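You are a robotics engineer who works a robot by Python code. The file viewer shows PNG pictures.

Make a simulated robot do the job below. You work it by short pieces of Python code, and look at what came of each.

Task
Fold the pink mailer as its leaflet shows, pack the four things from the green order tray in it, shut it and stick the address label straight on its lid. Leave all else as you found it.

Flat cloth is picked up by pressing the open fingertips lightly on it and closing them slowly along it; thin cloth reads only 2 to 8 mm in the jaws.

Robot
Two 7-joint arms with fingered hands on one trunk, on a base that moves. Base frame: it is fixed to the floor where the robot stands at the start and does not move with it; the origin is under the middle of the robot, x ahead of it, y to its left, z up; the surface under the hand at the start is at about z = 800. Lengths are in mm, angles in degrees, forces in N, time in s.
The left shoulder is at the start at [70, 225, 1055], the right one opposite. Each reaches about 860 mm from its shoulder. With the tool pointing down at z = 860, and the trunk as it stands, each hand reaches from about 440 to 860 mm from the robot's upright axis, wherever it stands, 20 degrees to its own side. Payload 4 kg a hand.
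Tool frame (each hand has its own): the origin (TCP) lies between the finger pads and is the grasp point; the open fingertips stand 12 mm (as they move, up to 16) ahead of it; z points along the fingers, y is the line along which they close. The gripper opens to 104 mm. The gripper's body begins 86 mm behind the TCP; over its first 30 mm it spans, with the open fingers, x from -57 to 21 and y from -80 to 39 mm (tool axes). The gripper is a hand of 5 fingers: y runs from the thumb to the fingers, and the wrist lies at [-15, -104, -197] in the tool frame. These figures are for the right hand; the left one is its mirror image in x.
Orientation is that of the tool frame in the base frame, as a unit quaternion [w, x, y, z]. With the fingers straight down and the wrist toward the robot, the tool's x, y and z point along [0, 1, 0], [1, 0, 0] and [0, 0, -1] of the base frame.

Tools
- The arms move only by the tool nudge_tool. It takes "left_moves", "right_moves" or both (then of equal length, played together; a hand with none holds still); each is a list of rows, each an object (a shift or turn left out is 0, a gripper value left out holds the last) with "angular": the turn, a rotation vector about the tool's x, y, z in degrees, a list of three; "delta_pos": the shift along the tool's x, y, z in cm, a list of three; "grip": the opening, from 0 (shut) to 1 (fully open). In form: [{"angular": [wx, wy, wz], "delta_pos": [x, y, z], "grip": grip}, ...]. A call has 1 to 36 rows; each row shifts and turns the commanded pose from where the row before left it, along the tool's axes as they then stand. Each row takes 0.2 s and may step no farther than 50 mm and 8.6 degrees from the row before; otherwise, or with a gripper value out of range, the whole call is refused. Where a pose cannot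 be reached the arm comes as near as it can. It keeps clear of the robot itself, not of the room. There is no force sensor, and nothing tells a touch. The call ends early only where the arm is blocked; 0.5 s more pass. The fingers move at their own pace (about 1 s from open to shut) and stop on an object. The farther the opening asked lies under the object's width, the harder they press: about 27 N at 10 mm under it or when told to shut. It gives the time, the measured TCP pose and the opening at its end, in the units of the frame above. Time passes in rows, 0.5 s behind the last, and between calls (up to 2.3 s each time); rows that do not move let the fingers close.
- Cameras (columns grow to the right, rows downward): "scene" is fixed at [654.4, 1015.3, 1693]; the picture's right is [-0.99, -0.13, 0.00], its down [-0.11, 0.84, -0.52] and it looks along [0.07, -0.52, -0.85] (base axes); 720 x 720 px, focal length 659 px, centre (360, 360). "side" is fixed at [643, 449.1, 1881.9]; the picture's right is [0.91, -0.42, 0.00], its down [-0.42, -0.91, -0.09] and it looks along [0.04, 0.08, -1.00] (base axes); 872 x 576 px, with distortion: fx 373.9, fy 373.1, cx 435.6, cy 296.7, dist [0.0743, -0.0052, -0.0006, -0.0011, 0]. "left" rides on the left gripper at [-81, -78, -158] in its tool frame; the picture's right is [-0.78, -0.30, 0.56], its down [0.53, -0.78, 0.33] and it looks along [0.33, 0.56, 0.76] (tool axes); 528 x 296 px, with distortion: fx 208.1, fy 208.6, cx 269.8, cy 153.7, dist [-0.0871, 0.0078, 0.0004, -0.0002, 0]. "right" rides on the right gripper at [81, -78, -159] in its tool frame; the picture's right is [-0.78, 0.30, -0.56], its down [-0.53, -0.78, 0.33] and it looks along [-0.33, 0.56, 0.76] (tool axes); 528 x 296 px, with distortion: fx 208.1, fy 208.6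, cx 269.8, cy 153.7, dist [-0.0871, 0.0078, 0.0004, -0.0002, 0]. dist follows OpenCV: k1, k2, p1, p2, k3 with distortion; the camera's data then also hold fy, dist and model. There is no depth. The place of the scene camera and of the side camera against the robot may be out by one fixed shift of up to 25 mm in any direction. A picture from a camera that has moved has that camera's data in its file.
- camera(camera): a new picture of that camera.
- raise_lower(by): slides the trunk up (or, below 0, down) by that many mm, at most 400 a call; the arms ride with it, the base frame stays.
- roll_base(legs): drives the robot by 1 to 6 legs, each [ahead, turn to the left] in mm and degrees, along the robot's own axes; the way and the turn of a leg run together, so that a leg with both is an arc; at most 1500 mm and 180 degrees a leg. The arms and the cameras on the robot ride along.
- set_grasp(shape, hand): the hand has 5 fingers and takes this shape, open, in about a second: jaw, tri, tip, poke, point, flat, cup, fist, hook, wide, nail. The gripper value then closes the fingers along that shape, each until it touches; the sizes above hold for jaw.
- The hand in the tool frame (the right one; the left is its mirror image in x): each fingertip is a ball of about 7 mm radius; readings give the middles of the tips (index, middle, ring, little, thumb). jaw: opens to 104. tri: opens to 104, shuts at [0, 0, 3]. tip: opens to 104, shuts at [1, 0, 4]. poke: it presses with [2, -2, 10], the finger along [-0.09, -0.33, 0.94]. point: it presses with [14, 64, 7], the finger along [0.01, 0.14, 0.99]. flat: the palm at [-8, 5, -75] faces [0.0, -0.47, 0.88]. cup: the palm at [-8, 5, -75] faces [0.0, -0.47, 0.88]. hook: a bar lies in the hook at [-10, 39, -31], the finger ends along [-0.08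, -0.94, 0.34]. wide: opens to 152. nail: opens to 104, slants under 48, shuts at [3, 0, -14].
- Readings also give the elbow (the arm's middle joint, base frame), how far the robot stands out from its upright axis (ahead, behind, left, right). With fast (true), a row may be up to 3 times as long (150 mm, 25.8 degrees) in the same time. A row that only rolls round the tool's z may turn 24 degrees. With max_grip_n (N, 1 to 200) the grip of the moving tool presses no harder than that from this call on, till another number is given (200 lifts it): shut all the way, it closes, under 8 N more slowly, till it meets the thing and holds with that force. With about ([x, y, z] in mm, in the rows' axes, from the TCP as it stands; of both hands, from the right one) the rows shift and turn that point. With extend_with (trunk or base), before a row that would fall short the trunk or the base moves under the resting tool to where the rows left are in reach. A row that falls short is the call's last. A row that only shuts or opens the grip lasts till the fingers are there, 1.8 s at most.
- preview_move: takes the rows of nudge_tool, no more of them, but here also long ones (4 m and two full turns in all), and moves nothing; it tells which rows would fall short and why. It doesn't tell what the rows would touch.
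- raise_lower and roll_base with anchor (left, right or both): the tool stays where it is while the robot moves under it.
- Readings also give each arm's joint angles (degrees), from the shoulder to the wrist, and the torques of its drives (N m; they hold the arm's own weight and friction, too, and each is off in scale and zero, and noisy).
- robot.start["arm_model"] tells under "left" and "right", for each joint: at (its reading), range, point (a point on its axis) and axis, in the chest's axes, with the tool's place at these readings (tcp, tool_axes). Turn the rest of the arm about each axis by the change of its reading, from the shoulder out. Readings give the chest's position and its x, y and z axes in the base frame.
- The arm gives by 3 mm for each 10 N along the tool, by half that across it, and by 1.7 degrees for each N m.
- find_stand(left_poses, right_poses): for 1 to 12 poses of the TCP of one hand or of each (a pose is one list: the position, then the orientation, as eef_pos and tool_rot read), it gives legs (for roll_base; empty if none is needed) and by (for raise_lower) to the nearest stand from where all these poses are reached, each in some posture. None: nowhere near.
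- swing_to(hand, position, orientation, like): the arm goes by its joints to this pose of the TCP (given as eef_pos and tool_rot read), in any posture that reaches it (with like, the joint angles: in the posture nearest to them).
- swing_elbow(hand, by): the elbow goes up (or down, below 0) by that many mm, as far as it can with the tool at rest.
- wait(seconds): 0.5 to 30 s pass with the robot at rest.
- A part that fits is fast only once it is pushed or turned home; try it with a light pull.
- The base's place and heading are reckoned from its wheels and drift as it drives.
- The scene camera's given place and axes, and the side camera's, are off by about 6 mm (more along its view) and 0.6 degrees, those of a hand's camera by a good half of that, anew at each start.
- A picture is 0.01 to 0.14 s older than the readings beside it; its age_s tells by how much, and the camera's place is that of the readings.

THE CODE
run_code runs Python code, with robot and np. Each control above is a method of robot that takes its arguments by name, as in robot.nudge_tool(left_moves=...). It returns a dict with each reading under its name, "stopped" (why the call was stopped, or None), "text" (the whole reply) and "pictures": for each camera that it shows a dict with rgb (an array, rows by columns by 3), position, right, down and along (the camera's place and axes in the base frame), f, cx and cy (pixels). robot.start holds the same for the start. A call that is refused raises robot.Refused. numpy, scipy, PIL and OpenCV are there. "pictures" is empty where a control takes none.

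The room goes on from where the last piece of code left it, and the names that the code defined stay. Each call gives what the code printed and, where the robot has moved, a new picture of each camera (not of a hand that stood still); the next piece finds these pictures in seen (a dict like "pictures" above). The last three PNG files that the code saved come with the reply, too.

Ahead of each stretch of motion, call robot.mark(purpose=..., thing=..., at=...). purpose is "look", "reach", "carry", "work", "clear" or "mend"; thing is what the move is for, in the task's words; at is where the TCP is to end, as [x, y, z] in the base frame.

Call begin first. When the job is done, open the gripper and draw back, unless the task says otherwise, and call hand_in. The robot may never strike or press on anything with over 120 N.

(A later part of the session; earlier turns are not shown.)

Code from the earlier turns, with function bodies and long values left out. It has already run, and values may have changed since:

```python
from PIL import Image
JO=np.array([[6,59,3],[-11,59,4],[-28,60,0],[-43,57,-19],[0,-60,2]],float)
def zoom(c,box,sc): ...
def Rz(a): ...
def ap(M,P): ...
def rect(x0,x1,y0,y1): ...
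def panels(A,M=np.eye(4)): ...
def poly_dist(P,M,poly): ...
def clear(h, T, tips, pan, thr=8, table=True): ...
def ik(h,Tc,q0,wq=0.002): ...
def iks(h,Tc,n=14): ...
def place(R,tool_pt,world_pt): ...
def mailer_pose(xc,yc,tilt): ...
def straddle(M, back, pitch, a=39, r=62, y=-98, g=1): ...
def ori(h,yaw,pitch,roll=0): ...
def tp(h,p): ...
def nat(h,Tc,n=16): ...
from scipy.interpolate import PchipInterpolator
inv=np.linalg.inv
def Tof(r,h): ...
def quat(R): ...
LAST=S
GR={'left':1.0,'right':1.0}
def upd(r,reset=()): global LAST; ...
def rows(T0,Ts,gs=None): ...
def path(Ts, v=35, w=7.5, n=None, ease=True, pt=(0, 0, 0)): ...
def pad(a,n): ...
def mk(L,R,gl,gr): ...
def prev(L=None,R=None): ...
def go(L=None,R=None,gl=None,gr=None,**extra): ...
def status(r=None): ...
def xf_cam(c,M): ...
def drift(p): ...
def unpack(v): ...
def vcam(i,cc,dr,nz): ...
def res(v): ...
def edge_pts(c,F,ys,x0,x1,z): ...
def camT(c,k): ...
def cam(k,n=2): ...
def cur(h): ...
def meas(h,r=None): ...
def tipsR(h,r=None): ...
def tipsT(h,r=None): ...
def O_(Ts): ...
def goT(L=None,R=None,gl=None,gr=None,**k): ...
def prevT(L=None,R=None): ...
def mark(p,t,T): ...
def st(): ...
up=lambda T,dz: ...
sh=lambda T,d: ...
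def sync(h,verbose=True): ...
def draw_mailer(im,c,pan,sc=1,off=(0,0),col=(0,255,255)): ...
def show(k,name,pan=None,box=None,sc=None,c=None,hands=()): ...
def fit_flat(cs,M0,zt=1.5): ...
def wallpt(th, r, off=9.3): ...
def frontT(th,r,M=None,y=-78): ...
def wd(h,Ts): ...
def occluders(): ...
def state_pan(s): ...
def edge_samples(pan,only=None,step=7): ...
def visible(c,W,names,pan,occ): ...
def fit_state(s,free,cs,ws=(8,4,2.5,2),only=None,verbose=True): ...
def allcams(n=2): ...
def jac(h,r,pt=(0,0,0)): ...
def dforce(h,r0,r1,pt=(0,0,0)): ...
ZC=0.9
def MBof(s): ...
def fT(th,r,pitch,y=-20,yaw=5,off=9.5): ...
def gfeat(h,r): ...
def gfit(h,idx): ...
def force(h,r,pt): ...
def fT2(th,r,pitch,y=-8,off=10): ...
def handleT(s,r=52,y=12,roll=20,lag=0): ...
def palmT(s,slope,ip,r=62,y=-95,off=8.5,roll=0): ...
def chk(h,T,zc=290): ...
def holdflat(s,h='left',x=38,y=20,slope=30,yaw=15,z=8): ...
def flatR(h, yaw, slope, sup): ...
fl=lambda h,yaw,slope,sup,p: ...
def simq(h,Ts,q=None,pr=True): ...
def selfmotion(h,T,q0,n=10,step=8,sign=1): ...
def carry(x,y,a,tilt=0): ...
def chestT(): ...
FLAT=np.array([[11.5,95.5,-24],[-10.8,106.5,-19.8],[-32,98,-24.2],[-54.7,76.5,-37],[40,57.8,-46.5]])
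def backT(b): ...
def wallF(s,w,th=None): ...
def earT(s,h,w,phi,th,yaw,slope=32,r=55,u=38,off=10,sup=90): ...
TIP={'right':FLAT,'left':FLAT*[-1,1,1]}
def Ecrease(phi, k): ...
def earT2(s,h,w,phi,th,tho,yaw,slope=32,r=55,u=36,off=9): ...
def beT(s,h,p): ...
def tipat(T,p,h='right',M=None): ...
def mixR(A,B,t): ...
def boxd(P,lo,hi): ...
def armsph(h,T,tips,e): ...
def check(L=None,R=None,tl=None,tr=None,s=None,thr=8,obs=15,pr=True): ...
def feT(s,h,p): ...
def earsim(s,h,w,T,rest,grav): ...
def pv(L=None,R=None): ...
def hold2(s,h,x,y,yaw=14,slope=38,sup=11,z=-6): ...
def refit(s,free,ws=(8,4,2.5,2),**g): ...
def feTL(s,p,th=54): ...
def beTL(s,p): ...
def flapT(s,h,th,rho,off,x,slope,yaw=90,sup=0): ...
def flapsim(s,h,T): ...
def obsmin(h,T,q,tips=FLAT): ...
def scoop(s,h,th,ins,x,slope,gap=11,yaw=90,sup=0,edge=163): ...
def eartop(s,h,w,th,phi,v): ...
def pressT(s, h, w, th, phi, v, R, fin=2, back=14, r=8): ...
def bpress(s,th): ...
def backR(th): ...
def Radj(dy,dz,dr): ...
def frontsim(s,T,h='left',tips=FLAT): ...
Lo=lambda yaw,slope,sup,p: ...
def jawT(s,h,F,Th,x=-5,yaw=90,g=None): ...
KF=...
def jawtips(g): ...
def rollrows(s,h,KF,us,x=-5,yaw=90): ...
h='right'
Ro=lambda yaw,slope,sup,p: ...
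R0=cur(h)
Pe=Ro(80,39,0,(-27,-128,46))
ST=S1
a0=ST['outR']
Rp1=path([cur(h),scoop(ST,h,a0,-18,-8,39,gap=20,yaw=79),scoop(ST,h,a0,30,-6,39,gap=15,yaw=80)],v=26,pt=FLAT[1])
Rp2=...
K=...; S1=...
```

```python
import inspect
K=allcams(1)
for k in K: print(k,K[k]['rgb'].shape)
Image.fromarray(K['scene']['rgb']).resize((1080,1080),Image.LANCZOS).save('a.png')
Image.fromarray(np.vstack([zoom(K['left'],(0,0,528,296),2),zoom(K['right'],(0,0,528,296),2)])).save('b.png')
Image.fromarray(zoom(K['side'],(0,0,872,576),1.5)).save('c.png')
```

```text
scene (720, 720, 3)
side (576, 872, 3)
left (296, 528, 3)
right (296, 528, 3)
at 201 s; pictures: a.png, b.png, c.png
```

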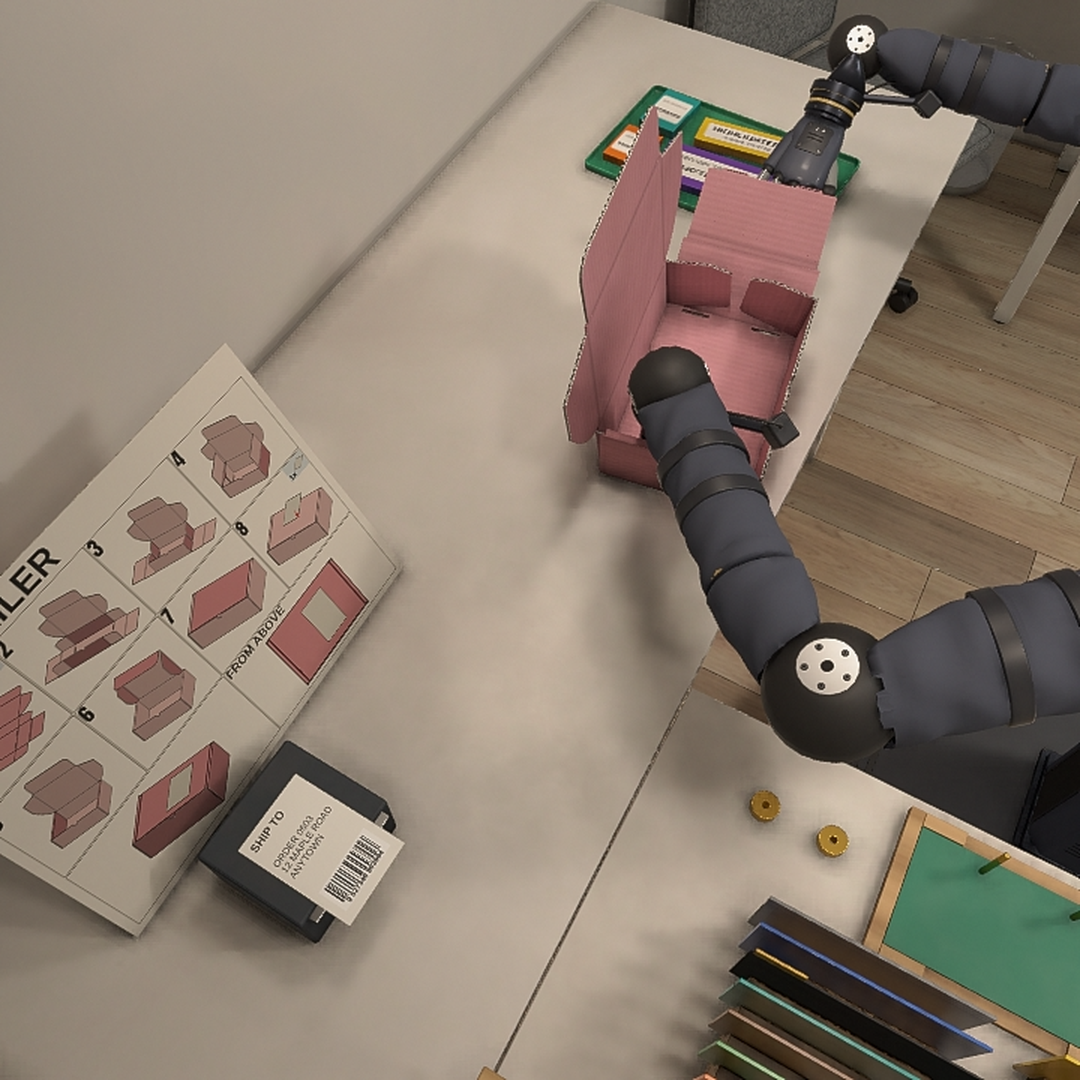

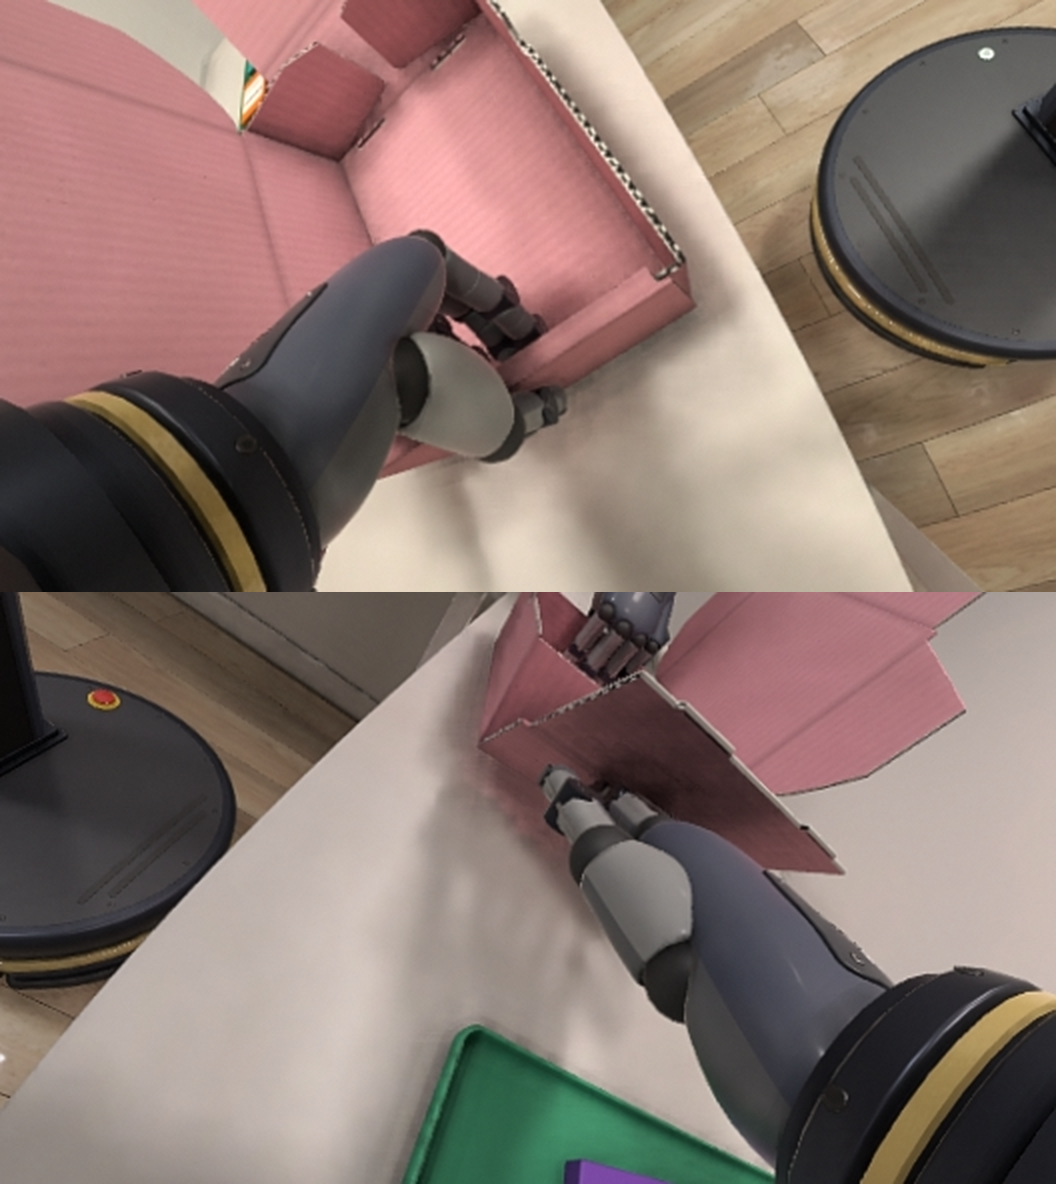

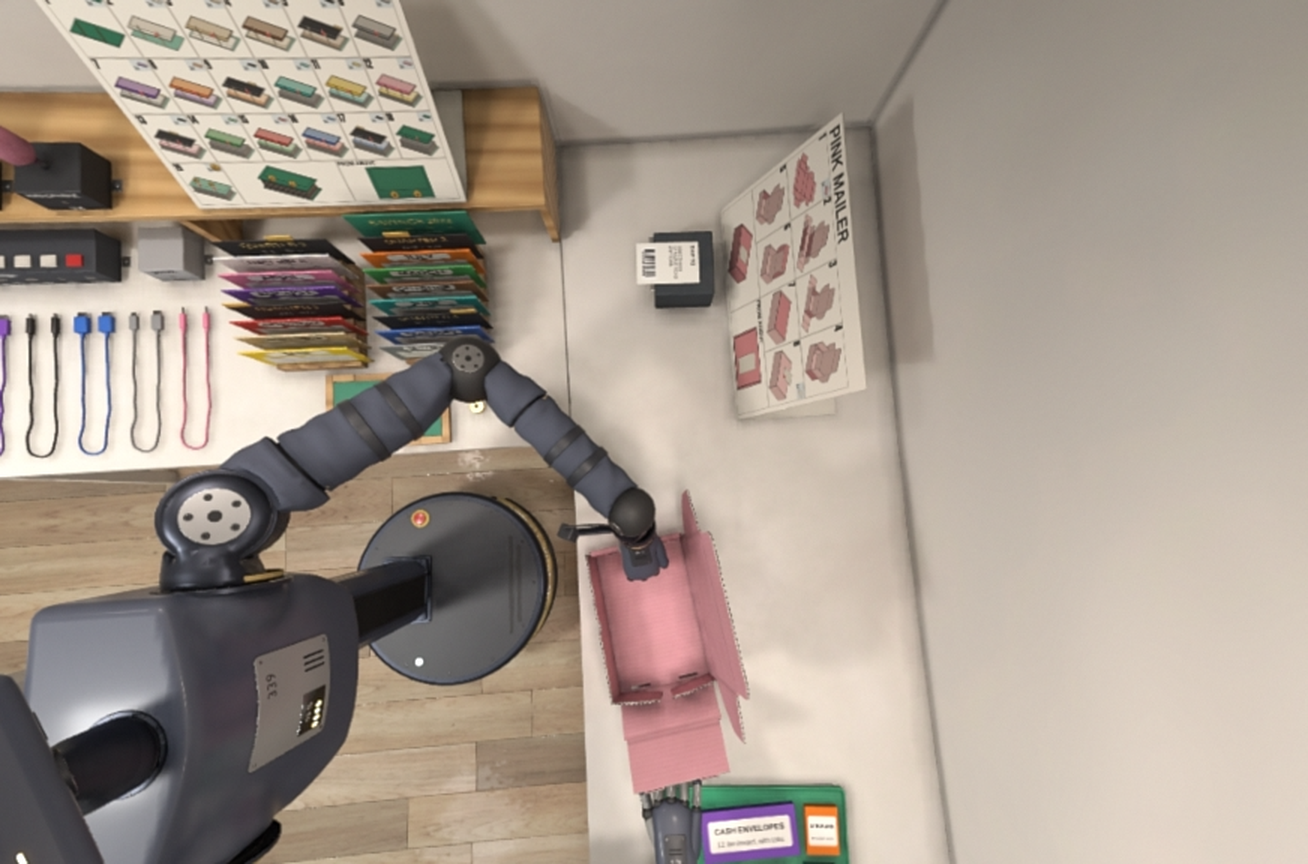

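```python
best=[]
for roll,outR in [(-4,50),(-7,45),(-9,38),(-6,55),(-3,55),(0,58)]:
    s=dict(ST,roll=roll,z=ZC+126*np.sin(np.radians(-roll)),outR=outR,pitch=0,inR=0)
    s=fit_state(s,['x','y','a','z','roll','pitch','outR','inR','feR','beR','back','front','lid'],list(K.values()),ws=(10,8,6,4,2.5,2))
    best.append(s)
```

```text
{'x': (131.2, 0.2), 'y': (-22.5, 0.2), 'a': (8.5, 0.0), 'z': (15.1, 0.2), 'roll': (-6.5, 0.1), 'pitch': (-0.6, 0.1), 'outR': (43.1, 0.4), 'inR': (0.5, 0.9), 'feR': (81.8, 0.5), 'beR': (83.0, 0.7), 'back': (85.1, 0.2), 'front': (86.0, 0.2), 'lid': (-0.8, 0.2)} n [632, 792, 358, 348] med 0.34
{'x': (131.2, 0.2), 'y': (-22.5, 0.2), 'a': (8.5, 0.0), 'z': (15.1, 0.2), 'roll': (-6.5, 0.1), 'pitch': (-0.5, 0.1), 'outR': (42.8, 0.5), 'inR': (1.2, 1.0), 'feR': (81.8, 0.5), 'beR': (82.9, 0.7), 'back': (85.1, 0.2), 'front': (86.0, 0.2), 'lid': (-0.8, 0.2)} n [632, 792, 357, 347] med 0.35
{'x': (131.2, 0.2), 'y': (-22.5, 0.2), 'a': (8.4, 0.0), 'z': (15.1, 0.2), 'roll': (-6.5, 0.1), 'pitch': (-0.6, 0.1), 'outR': (43.0, 0.4), 'inR': (0.7, 0.9), 'feR': (81.9, 0.5), 'beR': (83.0, 0.7), 'back': (85.1, 0.2), 'front': (85.9, 0.2), 'lid': (-0.8, 0.2)} n [632, 792, 356, 349] med 0.34
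{'x': (131.2, 0.2), 'y': (-22.5, 0.2), 'a': (8.4, 0.0), 'z': (15.1, 0.2), 'roll': (-6.5, 0.1), 'pitch': (-0.6, 0.1), 'outR': (43.1, 0.4), 'inR': (0.5, 0.9), 'feR': (81.8, 0.5), 'beR': (83.1, 0.7), 'back': (85.1, 0.2), 'front': (86.0, 0.2), 'lid': (-0.8, 0.2)} n [632, 792, 357, 348] med 0.34
{'x': (131.2, 0.2), 'y': (-22.5, 0.2), 'a': (8.4, 0.0), 'z': (15.0, 0.2), 'roll': (-6.5, 0.1), 'pitch': (-0.6, 0.1), 'outR': (42.8, 0.5), 'inR': (1.2, 1.0), 'feR': (81.8, 0.5), 'beR': (83.0, 0.7), 'back': (85.2, 0.2), 'front': (85.9, 0.2), 'lid': (-0.9, 0.2)} n [632, 792, 358, 348] med 0.34
{'x': (131.2, 0.2), 'y': (-22.5, 0.2), 'a': (8.4, 0.0), 'z': (15.1, 0.2), 'roll': (-6.5, 0.1), 'pitch': (-0.6, 0.1), 'outR': (43.1, 0.4), 'inR': (0.5, 0.9), 'feR': (81.8, 0.5), 'beR': (83.1, 0.7), 'back': (85.1, 0.2), 'front': (86.0, 0.2), 'lid': (-0.8, 0.2)} n [632, 791, 358, 349] med 0.35
at 201 s; pictures: none, as the robot has not moved
```

```python
S1=best[0]; pan=state_pan(S1)
show('scene','a.png',pan,(360,40,600,340),4,K['scene'])
show('left','b.png',pan,(0,0,528,296),2.2,K['left'])
show('right','c.png',pan,(100,0,528,296),2.6,K['right'])
MB=MBof(S1)
print(ap(inv(MB),tipsT('right')).round(1)); print(ap(inv(MB),tipsT('left')).round(1))
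print(flapsim(S1,'right',meas('right')))
print(LAST['right_joint angles'],LAST['left_joint angles'])
print([k for k in LAST])
```

```text
[[ -29.3 -196.2   44.6]
 [  -6.3 -189.1   42.3]
 [  14.3 -203.    43.3]
 [  31.5 -230.9   50.9]
 [ -67.  -233.7   55.5]]
[[-12.3 112.7  27.1]
 [  3.4 112.   28.4]
 [ 21.6 110.8  30. ]
 [ 35.6 105.6  40. ]
 [ -6.5 131.3  32.7]]
(41, 'M3', 76)
[48.5, 40.4, -39.4, 61.4, 101.2, -85.2, -83.3] [66.8, 38.9, -79.1, 87.4, 88.7, -63.6, -38.5]
['stopped', 'text', 'time', 'left_eef_pos', 'left_tool_rot', 'left_gripper_width', 'left_shape', 'left_fingertips', 'left_joint angles', 'left_joint torques', 'left_elbow', 'right_eef_pos', 'right_tool_rot', 'right_gripper_width', 'right_shape', 'right_fingertips', 'right_joint angles', 'right_joint torques', 'right_elbow', "right joints allow a turn about the tool's z of", 'trunk travel left (down, up)', 'robot x, y, heading', 'stands out', 'chest position', 'chest axes', 'pictures']
at 201 s; pictures: a.png, b.png, c.png
```

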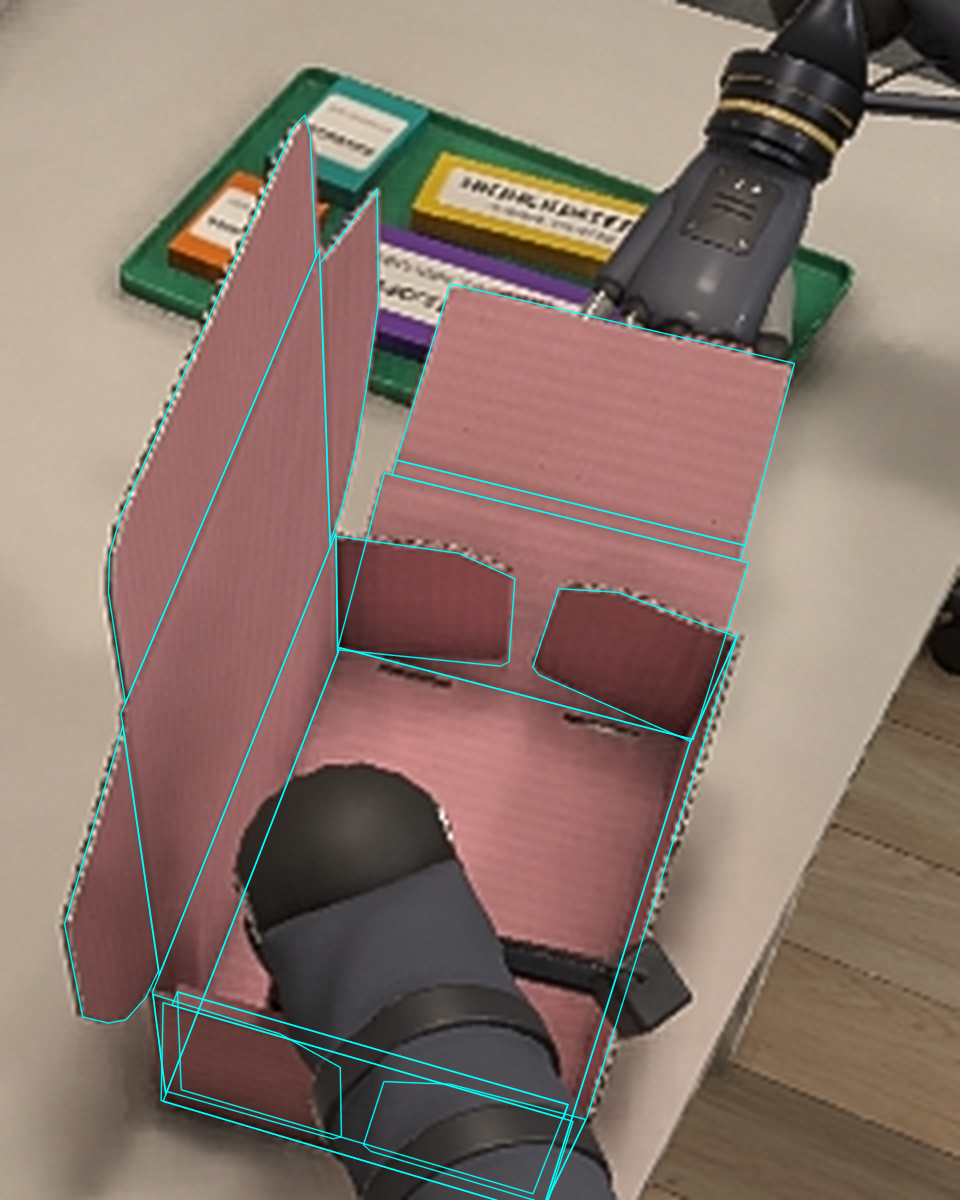

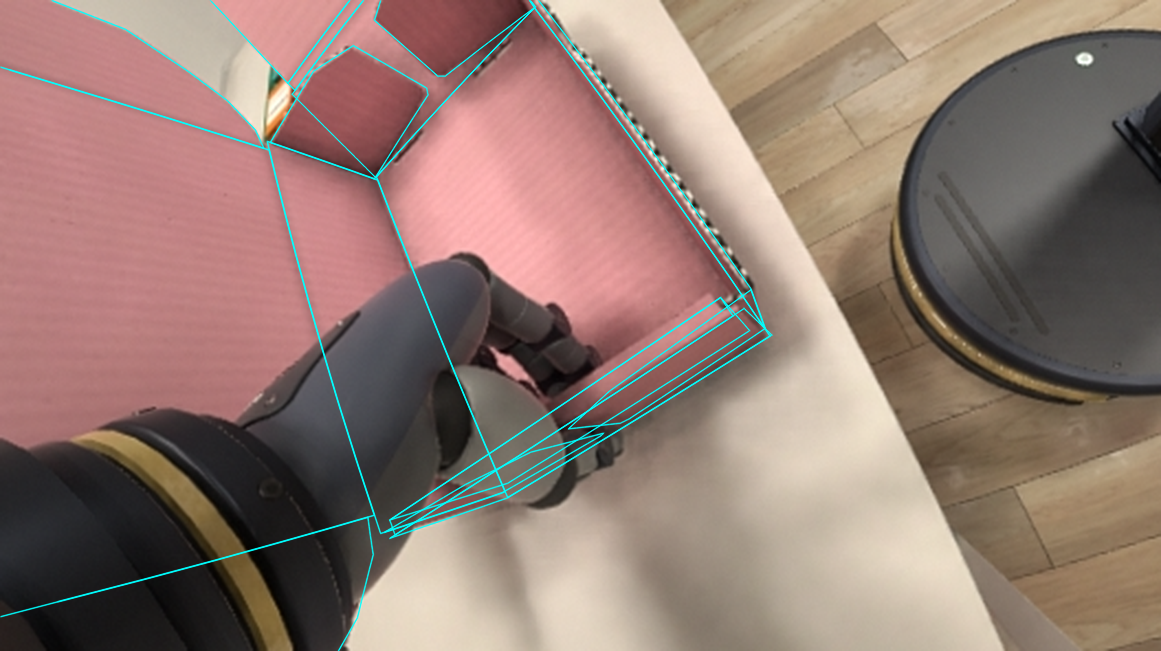

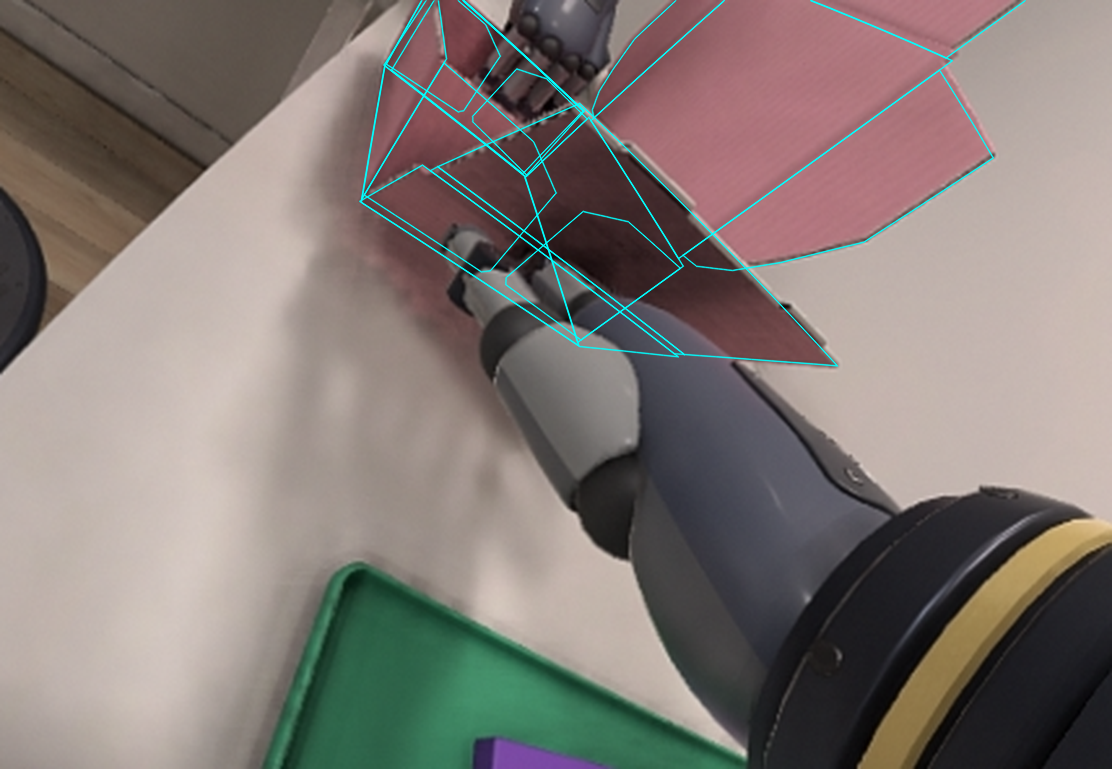

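```python
S0=dict(S1,roll=0,pitch=0,z=ZC,y=-21.2,x=131.0,a=8.3)
MB=MBof(S0)
print(ap(inv(MB),tipsT('right')).round(1))
print([ (j['range']) for j in robot.start['arm_model']['right']['joints']] if 'joints' in robot.start['arm_model']['right'] else robot.start['arm_model']['right'])
W=[cur('right'),flapT(S0,'right',76,108,11,-3,26,80),flapT(S0,'right',93,122,10,-3,17,80)]
P=path(W,v=14,pt=TIP['right'][1]); print(len(P))
for T in P: print(ap(inv(MB)@T,TIP['right'][1]).round(), flapsim(S0,'right',T))
check(R=P,tr=FLAT)
print('jaw after switch',ap(inv(MB)@P[-1],JO).round())
check(R=[P[-1]],tr=JO)
print(KF)
```

```text
[[ -28.2 -191.3   80.9]
 [  -5.2 -184.5   77.7]
 [  15.4 -198.1   80. ]
 [  32.8 -224.9   90.6]
 [ -65.6 -227.4   96.3]]
{'at': [93.63, 16.48, -72.07, 88.38, -122.19, 95.37, -114.77], 'range': [[-66.0, 170.0], [-23.0, 147.0], [-147.0, 147.0], [2.0, 144.0], [-164.0, 164.0], [-115.0, 115.0], [-172.0, 172.0]], 'point': [[69.8, -155.2, 0.0], [69.8, -225.2, 0.0], [164.6, -253.3, 6.1], [390.6, -300.6, 26.6], [437.1, -217.1, 60.0], [495.5, -26.6, 128.7], [528.6, -26.6, 84.8]], 'axis': [[0.0, -1.0, -0.0002], [0.0634, 0.0002, -0.998], [0.957, -0.2838, 0.0608], [-0.1475, -0.2954, 0.9439], [0.2769, 0.9039, 0.3262], [-0.725, 0.4193, -0.5464], [0.602, 0.0002, -0.7985]], 'slides': [False, False, False, False, False, False, False], 'tcp': [599.9, -11.5, -68.5], 'tool_axes': [[0.0001, 1.0, 0.0003], [1.0, -0.0001, 0.0002], [0.0002, 0.0003, -1.0]]}
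7
[  -5. -181.   84.] (62, 'M3', 100)
[  -4. -173.   93.] (68, 'M3', 104)
[  -3. -164.  101.] (74, 'M3', 108)
[  -2. -155.  108.] (79, 'M3', 112)
[  -2. -145.  115.] (85, 'M3', 116)
[  -3. -134.  120.] (90, 'M3', 121)
[  -3. -130.  122.] (92, 'M3', 122)
end q {'left': [67, 39, -79, 87, 88, -64, -38], 'right': [44, 36, -34, 63, 110, -83, -84]}
jaw after switch [[ -25. -159.   81.]
 [  -8. -162.   80.]
 [   8. -165.   84.]
 [  21. -179.  100.]
 [ -38. -266.   30.]]
end q {'left': [67, 39, -79, 87, 88, -64, -38], 'right': [44, 36, -34, 63, 111, -83, -84]}
[((243, 84), (302, 31)), ((210, 110), (269, 57)), ((156, 130), (215, 76)), ((104, 122), (163, 68)), ((76.4, 96.2), (138.5, 58)), ((73.4, 72.8), (137, 57)), ((82.2, 52.7), (135.5, 54)), ((97.6, 41.7), (134.5, 50)), ((112, 38), (134, 45))]
at 201 s; pictures: none, as the robot has not moved
```

```python
W=[cur('right'),flapT(S0,'right',76,112,11,-4,26,80),flapT(S0,'right',95,132,10,-4,15,80)]
P=path(W,v=14,pt=TIP['right'][1]); print(len(P))
check(R=P,tr=FLAT); print('jaw after switch',ap(inv(MB)@P[-1],JO).round()); check(R=[P[-1]],tr=JO)
mark('work','right side wall of the pink mailer',P[-1])
r=goT(R=P)
K=dict(seen) if False else allcams(1)
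s=dict(S0,outR=84,inR=25,feR=88,beR=88)
S1=fit_state(s,['x','y','a','z','roll','outR','inR','back','front','lid'],list(K.values()),ws=(10,8,6,4,2.5,2))
pan=state_pan(S1)
show('scene','a.png',pan,(360,40,600,340),3,K['scene'])
show('right','c.png',pan,(100,0,528,296),2.2,K['right'])
```

```text
7
end q {'left': [67, 39, -79, 87, 88, -64, -38], 'right': [43, 36, -33, 64, 112, -83, -84]}
jaw after switch [[ -26. -153.   90.]
 [  -9. -155.   89.]
 [   7. -159.   93.]
 [  20. -173.  108.]
 [ -38. -257.   35.]]
end q {'left': [67, 39, -79, 87, 88, -64, -38], 'right': [43, 36, -34, 64, 112, -83, -84]}
{'x': (129.0, 0.2), 'y': (-20.8, 0.2), 'a': (8.0, 0.0), 'z': (10.6, 0.2), 'roll': (-3.9, 0.1), 'outR': (93.7, 0.3), 'inR': (-3.2, 0.7), 'back': (84.0, 0.2), 'front': (87.0, 0.2), 'lid': (0.0, 0.3)} n [631, 716, 373, 455] med 0.37
at 203 s; pictures: scene, right, side, a.png, c.png
```

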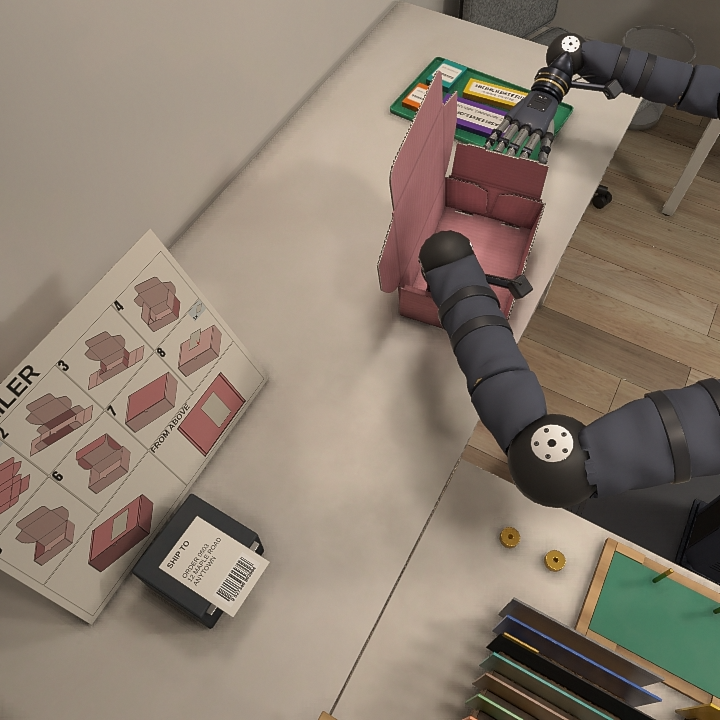

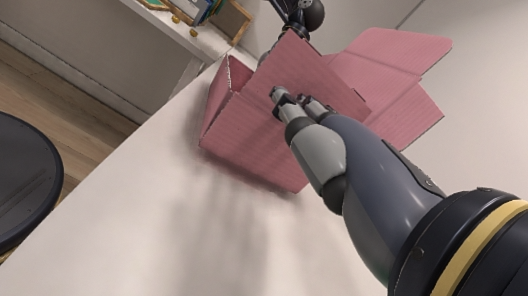

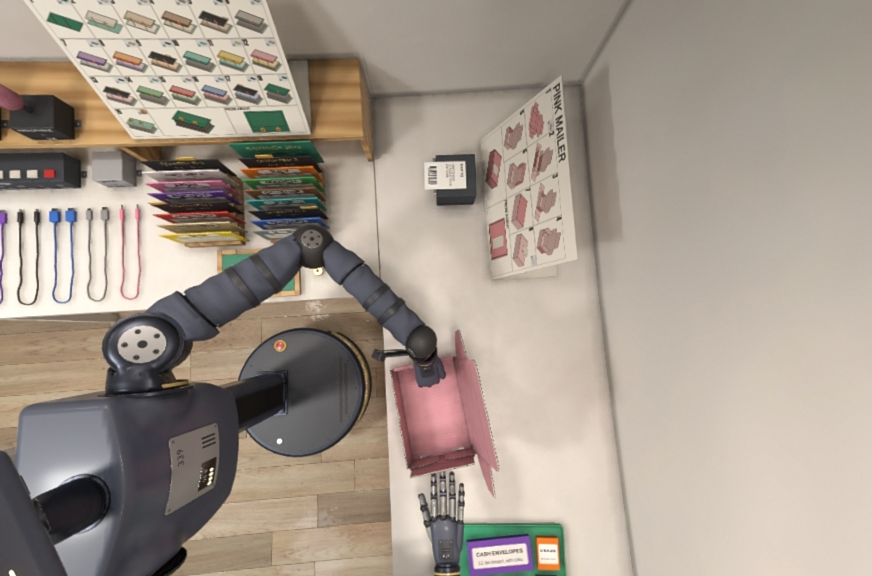

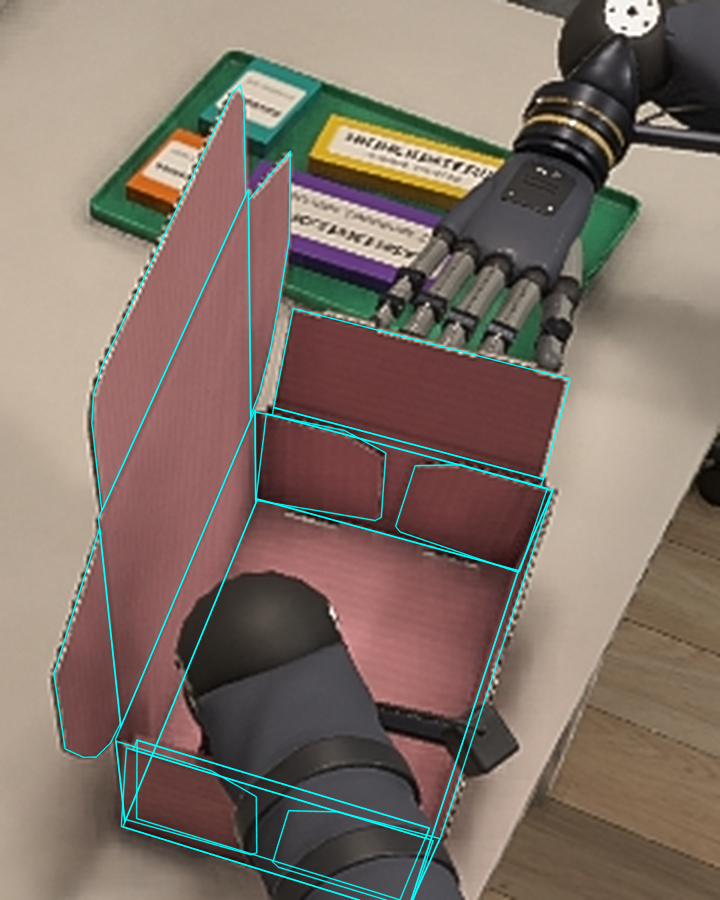

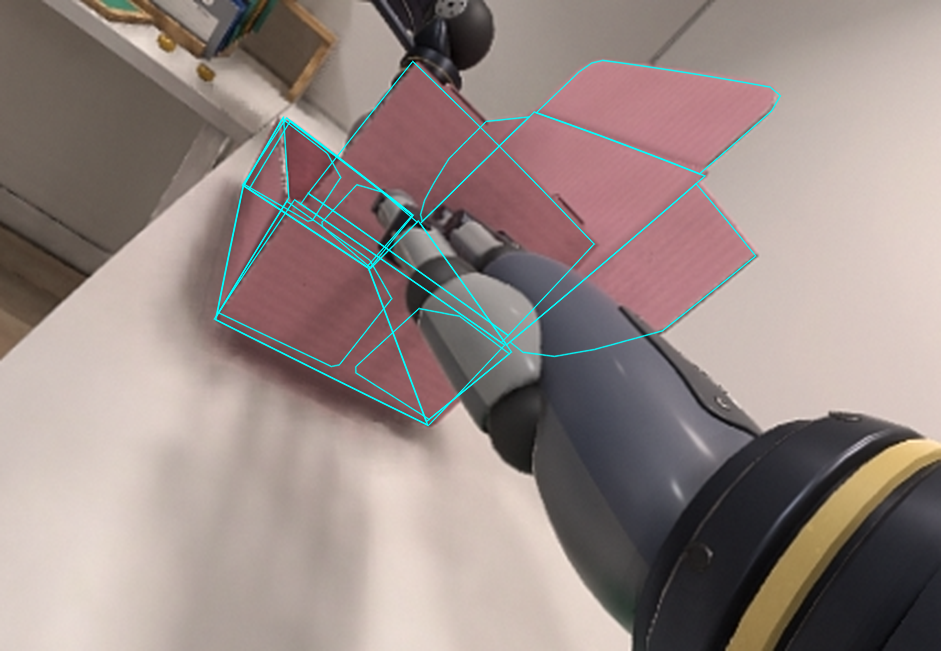

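```python
mark('work','right inner wall of the pink mailer',cur('right'))
r=upd(robot.set_grasp(shape='jaw',hand='right')); GR['right']=1.0
K=allcams(1)
s=dict(S1,outR=70,inR=0,feR=86,beR=86,roll=-3)
S1=fit_state(s,['x','y','a','z','roll','outR','inR','back','front','lid'],list(K.values()),ws=(14,10,8,6,4,2.5,2))
pan=state_pan(S1)
show('scene','a.png',pan,(360,40,600,340),3,K['scene'])
show('right','c.png',pan,(100,0,528,296),2.2,K['right'])
print(ap(inv(MBof(S1)),tipsT('right')).round(1))
```

```text
{'x': (128.4, 0.2), 'y': (-19.6, 0.2), 'a': (7.9, 0.0), 'z': (0.9, 0.2), 'roll': (0.3, 0.1), 'outR': (92.1, 0.3), 'inR': (-31.5, 0.9), 'back': (84.4, 0.2), 'front': (86.8, 0.2), 'lid': (-0.6, 0.3)} n [601, 753, 391, 463] med 0.38
[[ -21.9 -155.3   92.4]
 [  -4.9 -154.1   94.1]
 [  11.5 -158.2  100.4]
 [  26.5 -175.   114. ]
 [ -41.5 -253.6   37.6]]
at 204 s; pictures: scene, right, side, a.png, c.png
```

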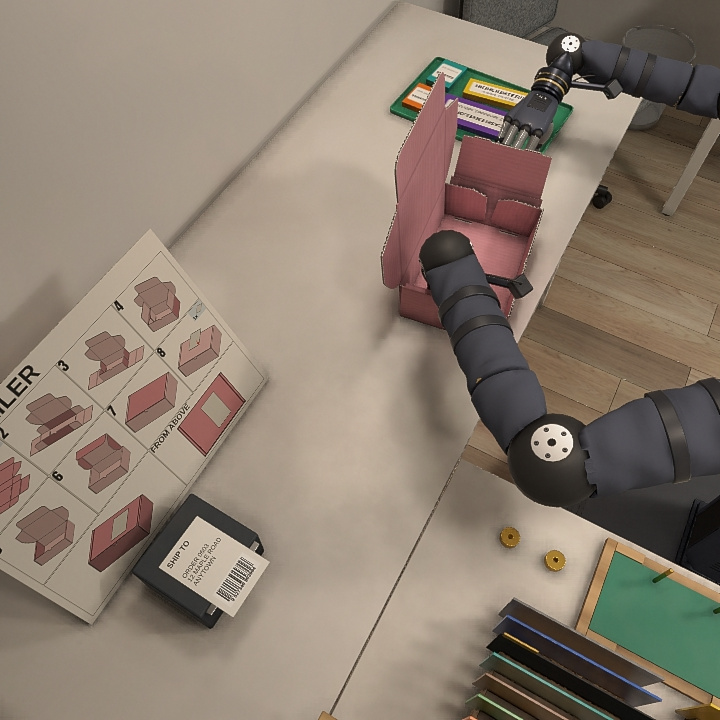

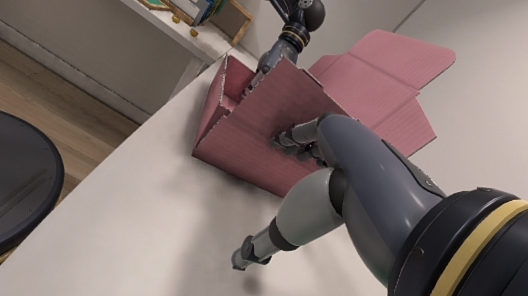

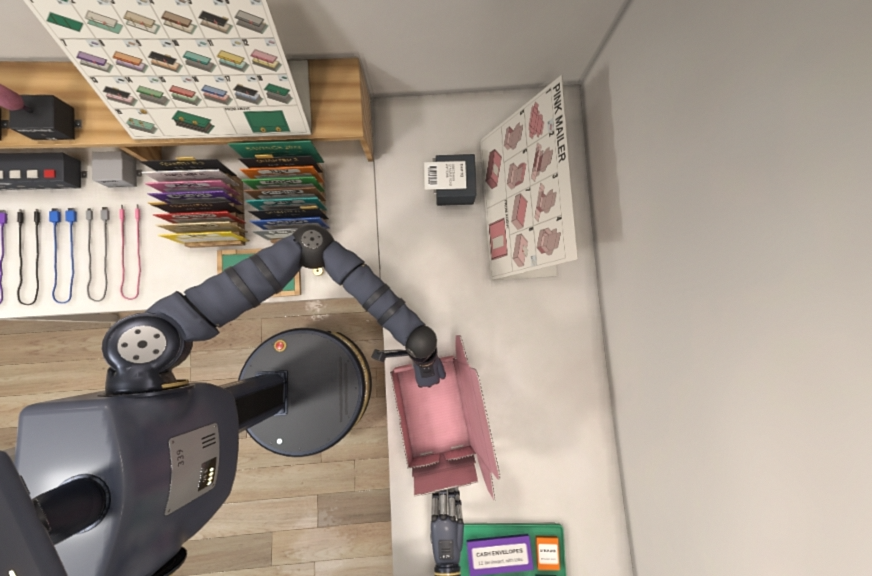

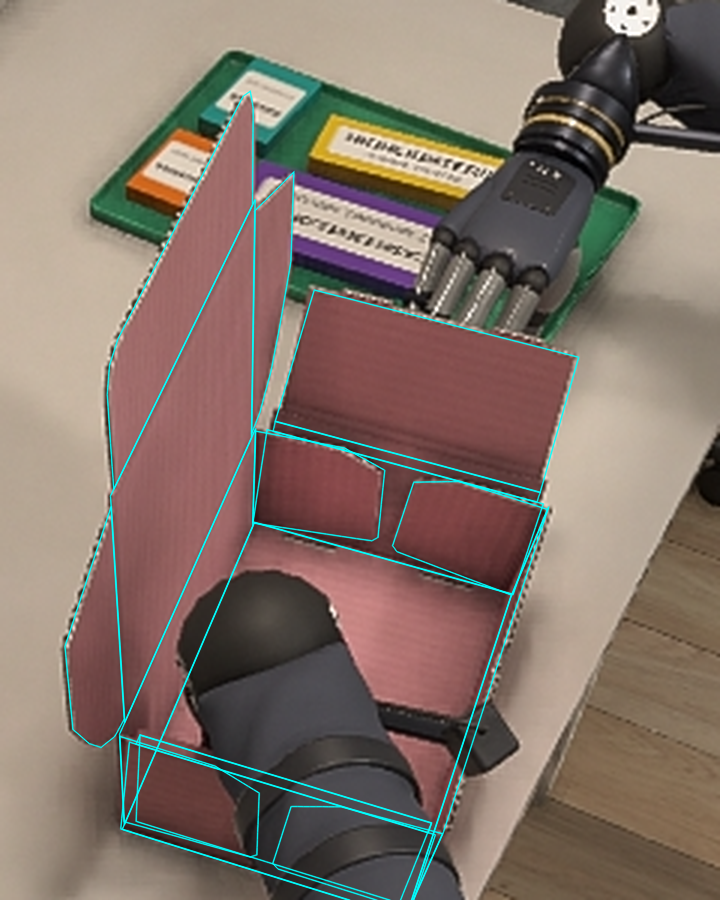

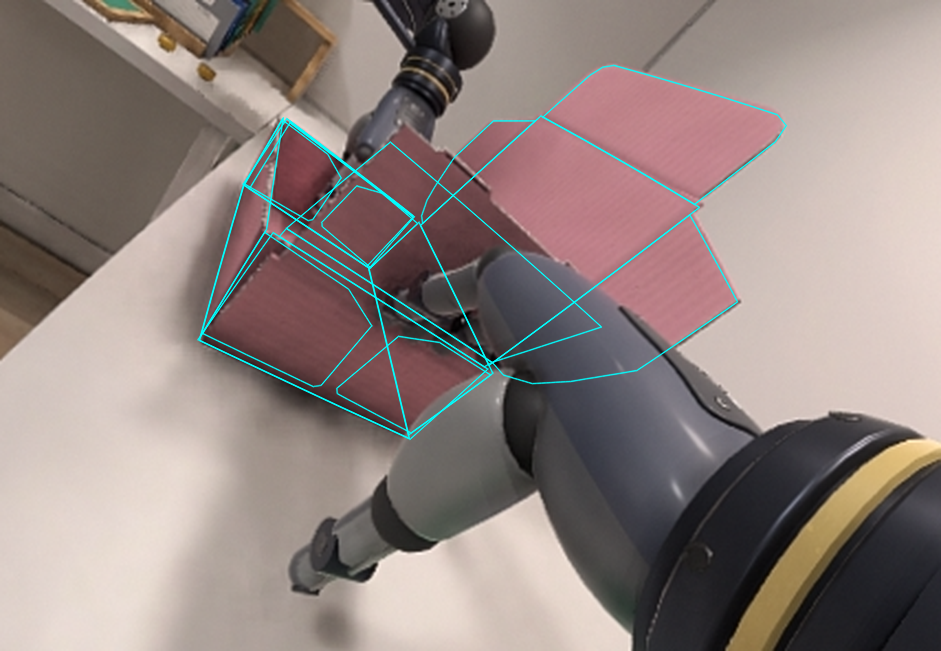

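```python
print(tipsR('right').round(1)); print(JO)
s=dict(S1,outR=80,inR=0,feR=86,beR=86,roll=0,z=ZC,pitch=0)
ST=fit_state(s,['x','y','a','outR','inR','back','front','lid'],list(K.values()),ws=(4,2.5,2))
KR=[((155,89),(257,35)),((134,120),(208,68)),((104,122),(163,68)),((76.4,96.2),(138.5,58)),((73.4,70),(137,55)),((77,44),(136,47)),((85,20),(135.5,37))]
A=np.array([np.r_[f,t] for f,t in KR],float); f=PchipInterpolator(np.arange(len(KR)),A)
us=np.r_[0.2,0.55,0.95,1.35,1.75,2.1,2.4,2.7,3.0,3.25,3.5,3.75,4.0,4.25,4.5,4.75,5,5.25,5.5,5.75,5.92,6]
P=[];G=[]
for u in us:
    T,g,p=jawT(ST,'right',f(u)[:2],f(u)[2:],x=np.interp(u,[0,2],[-16,-5]),yaw=np.interp(u,[0,2.5],[80,90])); P.append(T); G.append(float(g))
    print(round(u,2),round(g,2),round(p),ap(inv(MBof(ST))@T,jawtips(g))[[1,4]].round().tolist())
rr=rows(cur('right'),P); print([round(np.linalg.norm(x['angular']),1) for x in rr]); print([round(np.linalg.norm(x['delta_pos']),1) for x in rr])
check(R=P,tr=[jawtips(g) for g in G],s=dict(ST,outR=90,inR=180),thr=5)
```

```text
[[  5.9  60.7   2.3]
 [-10.6  65.1   2.8]
 [-27.5  66.9  -3.3]
 [-45.2  60.8 -21.8]
 [  8.6 -53.5   4.2]]
[[  6.  59.   3.]
 [-11.  59.   4.]
 [-28.  60.   0.]
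 [-43.  57. -19.]
 [  0. -60.   2.]]
{'x': (128.9, 0.1), 'y': (-19.6, 0.1), 'a': (8.0, 0.0), 'outR': (80.7, 0.5), 'inR': (-5.0, 1.1), 'back': (84.9, 0.2), 'front': (86.4, 0.2), 'lid': (-1.1, 0.2)} n [611, 786, 378, 468] med 0.36
0.2 0.91 29 [[4.0, -153.0, 97.0], [-23.0, -247.0, 46.0]]
0.55 0.81 31 [[4.0, -146.0, 111.0], [-19.0, -230.0, 60.0]]
0.95 0.73 35 [[4.0, -136.0, 119.0], [-15.0, -211.0, 69.0]]
1.35 0.68 39 [[5.0, -125.0, 120.0], [-11.0, -191.0, 69.0]]
1.75 0.64 42 [[6.0, -112.0, 121.0], [-8.0, -173.0, 69.0]]
2.1 0.62 42 [[7.0, -101.0, 121.0], [-6.0, -160.0, 68.0]]
2.4 0.61 40 [[6.0, -90.0, 115.0], [-5.0, -151.0, 66.0]]
2.7 0.58 36 [[6.0, -81.0, 105.0], [-5.0, -143.0, 61.0]]
3.0 0.56 32 [[6.0, -76.0, 96.0], [-5.0, -139.0, 59.0]]
3.25 0.54 27 [[6.0, -75.0, 89.0], [-5.0, -138.0, 58.0]]
3.5 0.52 23 [[6.0, -74.0, 82.0], [-5.0, -138.0, 57.0]]
3.75 0.5 18 [[6.0, -73.0, 76.0], [-5.0, -138.0, 57.0]]
4.0 0.48 13 [[6.0, -73.0, 69.0], [-5.0, -137.0, 56.0]]
4.25 0.47 9 [[6.0, -74.0, 63.0], [-5.0, -137.0, 54.0]]
4.5 0.45 5 [[6.0, -75.0, 56.0], [-5.0, -136.0, 52.0]]
4.75 0.44 1 [[6.0, -76.0, 50.0], [-5.0, -136.0, 50.0]]
5.0 0.42 -3 [[6.0, -77.0, 43.0], [-5.0, -136.0, 48.0]]
5.25 0.41 -7 [[6.0, -79.0, 37.0], [-5.0, -136.0, 45.0]]
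5.5 0.4 -11 [[6.0, -80.0, 31.0], [-5.0, -136.0, 43.0]]
5.75 0.38 -15 [[6.0, -83.0, 25.0], [-5.0, -135.0, 40.0]]
5.92 0.37 -17 [[6.0, -84.0, 21.0], [-5.0, -135.0, 39.0]]
6.0 0.37 -19 [[6.0, -85.0, 19.0], [-5.0, -135.0, 38.0]]
[np.float64(1.1), np.float64(2.6), np.float64(3.6), np.float64(4.2), np.float64(3.4), np.float64(1.6), np.float64(2.4), np.float64(4.0), np.float64(4.7), np.float64(4.2), np.float64(4.6), np.float64(4.8), np.float64(4.7), np.float64(4.4), np.float64(4.0), np.float64(3.9), np.float64(3.9), np.float64(3.9), np.float64(3.9), np.float64(3.9), np.float64(2.7), np.float64(1.3)]
[np.float64(1.7), np.float64(1.9), np.float64(1.6), np.float64(1.5), np.float64(1.6), np.float64(1.2), np.float64(1.1), np.float64(1.1), np.float64(0.8), np.float64(0.4), np.float64(0.4), np.float64(0.4), np.float64(0.4), np.float64(0.4), np.float64(0.4), np.float64(0.4), np.float64(0.4), np.float64(0.4), np.float64(0.4), np.float64(0.4), np.float64(0.3), np.float64(0.1)]
8  r:feR/T3:3 r:outR/T3:4
9  r:feR/T3:2 r:outR/T3:4
10  r:feR/T3:2 r:outR/T3:3
11  r:feR/T3:1 r:outR/T3:3
12  r:feR/T3:1 r:outR/T3:3
13  r:feR/T3:1 r:outR/T3:2
14  r:feR/T3:0 r:outR/T3:2
15  r:feR/T3:0 r:outR/T3:2
16  r:feR/T3:-0 r:outR/T3:1
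17  r:feR/T3:-0 r:outR/T3:1
18  r:feR/T3:-1 r:outR/T3:1 r:brR/T2:5
19  r:feR/T3:-1 r:outR/T3:1 r:brR/T2:2
20  r:feR/T3:-1 r:outR/T2:-0 r:brR/T2:-0
21  r:feR/T3:-1 r:outR/T2:-1 r:brR/T2:-1 r:inR/T1:4
end q {'left': [67, 39, -80, 87, 88, -64, -38], 'right': [62, 20, -64, 70, 76, -84, -56]}
at 204 s; pictures: none, as the robot has not moved
```

```python
KR[-1]=((85,22),(136,37))
A=np.array([np.r_[f,t] for f,t in KR],float); f=PchipInterpolator(np.arange(len(KR)),A)
G=[0.9,0.8,0.72,0.67,0.62,0.62,0.62,0.57,0.57,0.53,0.53,0.49,0.49,0.45,0.45,0.45,0.41,0.41,0.41,0.37,0.37,0.37]
P=[jawT(ST,'right',f(u)[:2],f(u)[2:],x=np.interp(u,[0,2],[-16,-5]),yaw=np.interp(u,[0,2.5],[80,90]),g=g)[0] for u,g in zip(us,G)]
print(len(P),len(G))
```

```text
22 22
at 204 s; pictures: none, as the robot has not moved
```

```python
mark('work','right inner wall of the pink mailer',P[-1])
r=goT(R=P,gr=G)
K=allcams(1)
s=dict(ST,outR=90,inR=157,feR=89,beR=89)
S1=fit_state(s,['x','y','a','z','roll','outR','inR','back','front','lid'],list(K.values()),ws=(8,6,4,2.5,2))
pan=state_pan(S1)
show('scene','a.png',None,(400,120,580,320),5,K['scene'])
show('left','b.png',None,(60,0,400,200),3.2,K['left'])
show('right','c.png',pan,(100,0,528,296),2.2,K['right'])
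print(ap(inv(MBof(S1)),tipsT('right')).round(1),r['right_gripper_width'])
```

```text
{'x': (128.0, 0.1), 'y': (-19.0, 0.2), 'a': (8.0, 0.0), 'z': (0.1, 0.3), 'roll': (-0.2, 0.1), 'outR': (89.2, 0.2), 'inR': (155.3, 0.4), 'back': (83.8, 0.2), 'front': (87.7, 0.2), 'lid': (0.4, 0.3)} n [497, 639, 280, 288] med 0.4
[[  -9.9  -87.7   24.8]
 [   6.7  -84.1   23.6]
 [  24.   -88.4   29.2]
 [  39.   -82.9   40.5]
 [  -4.1 -133.7   39.4]] 37.0
at 209 s; pictures: scene, right, side, a.png, b.png, c.png
```

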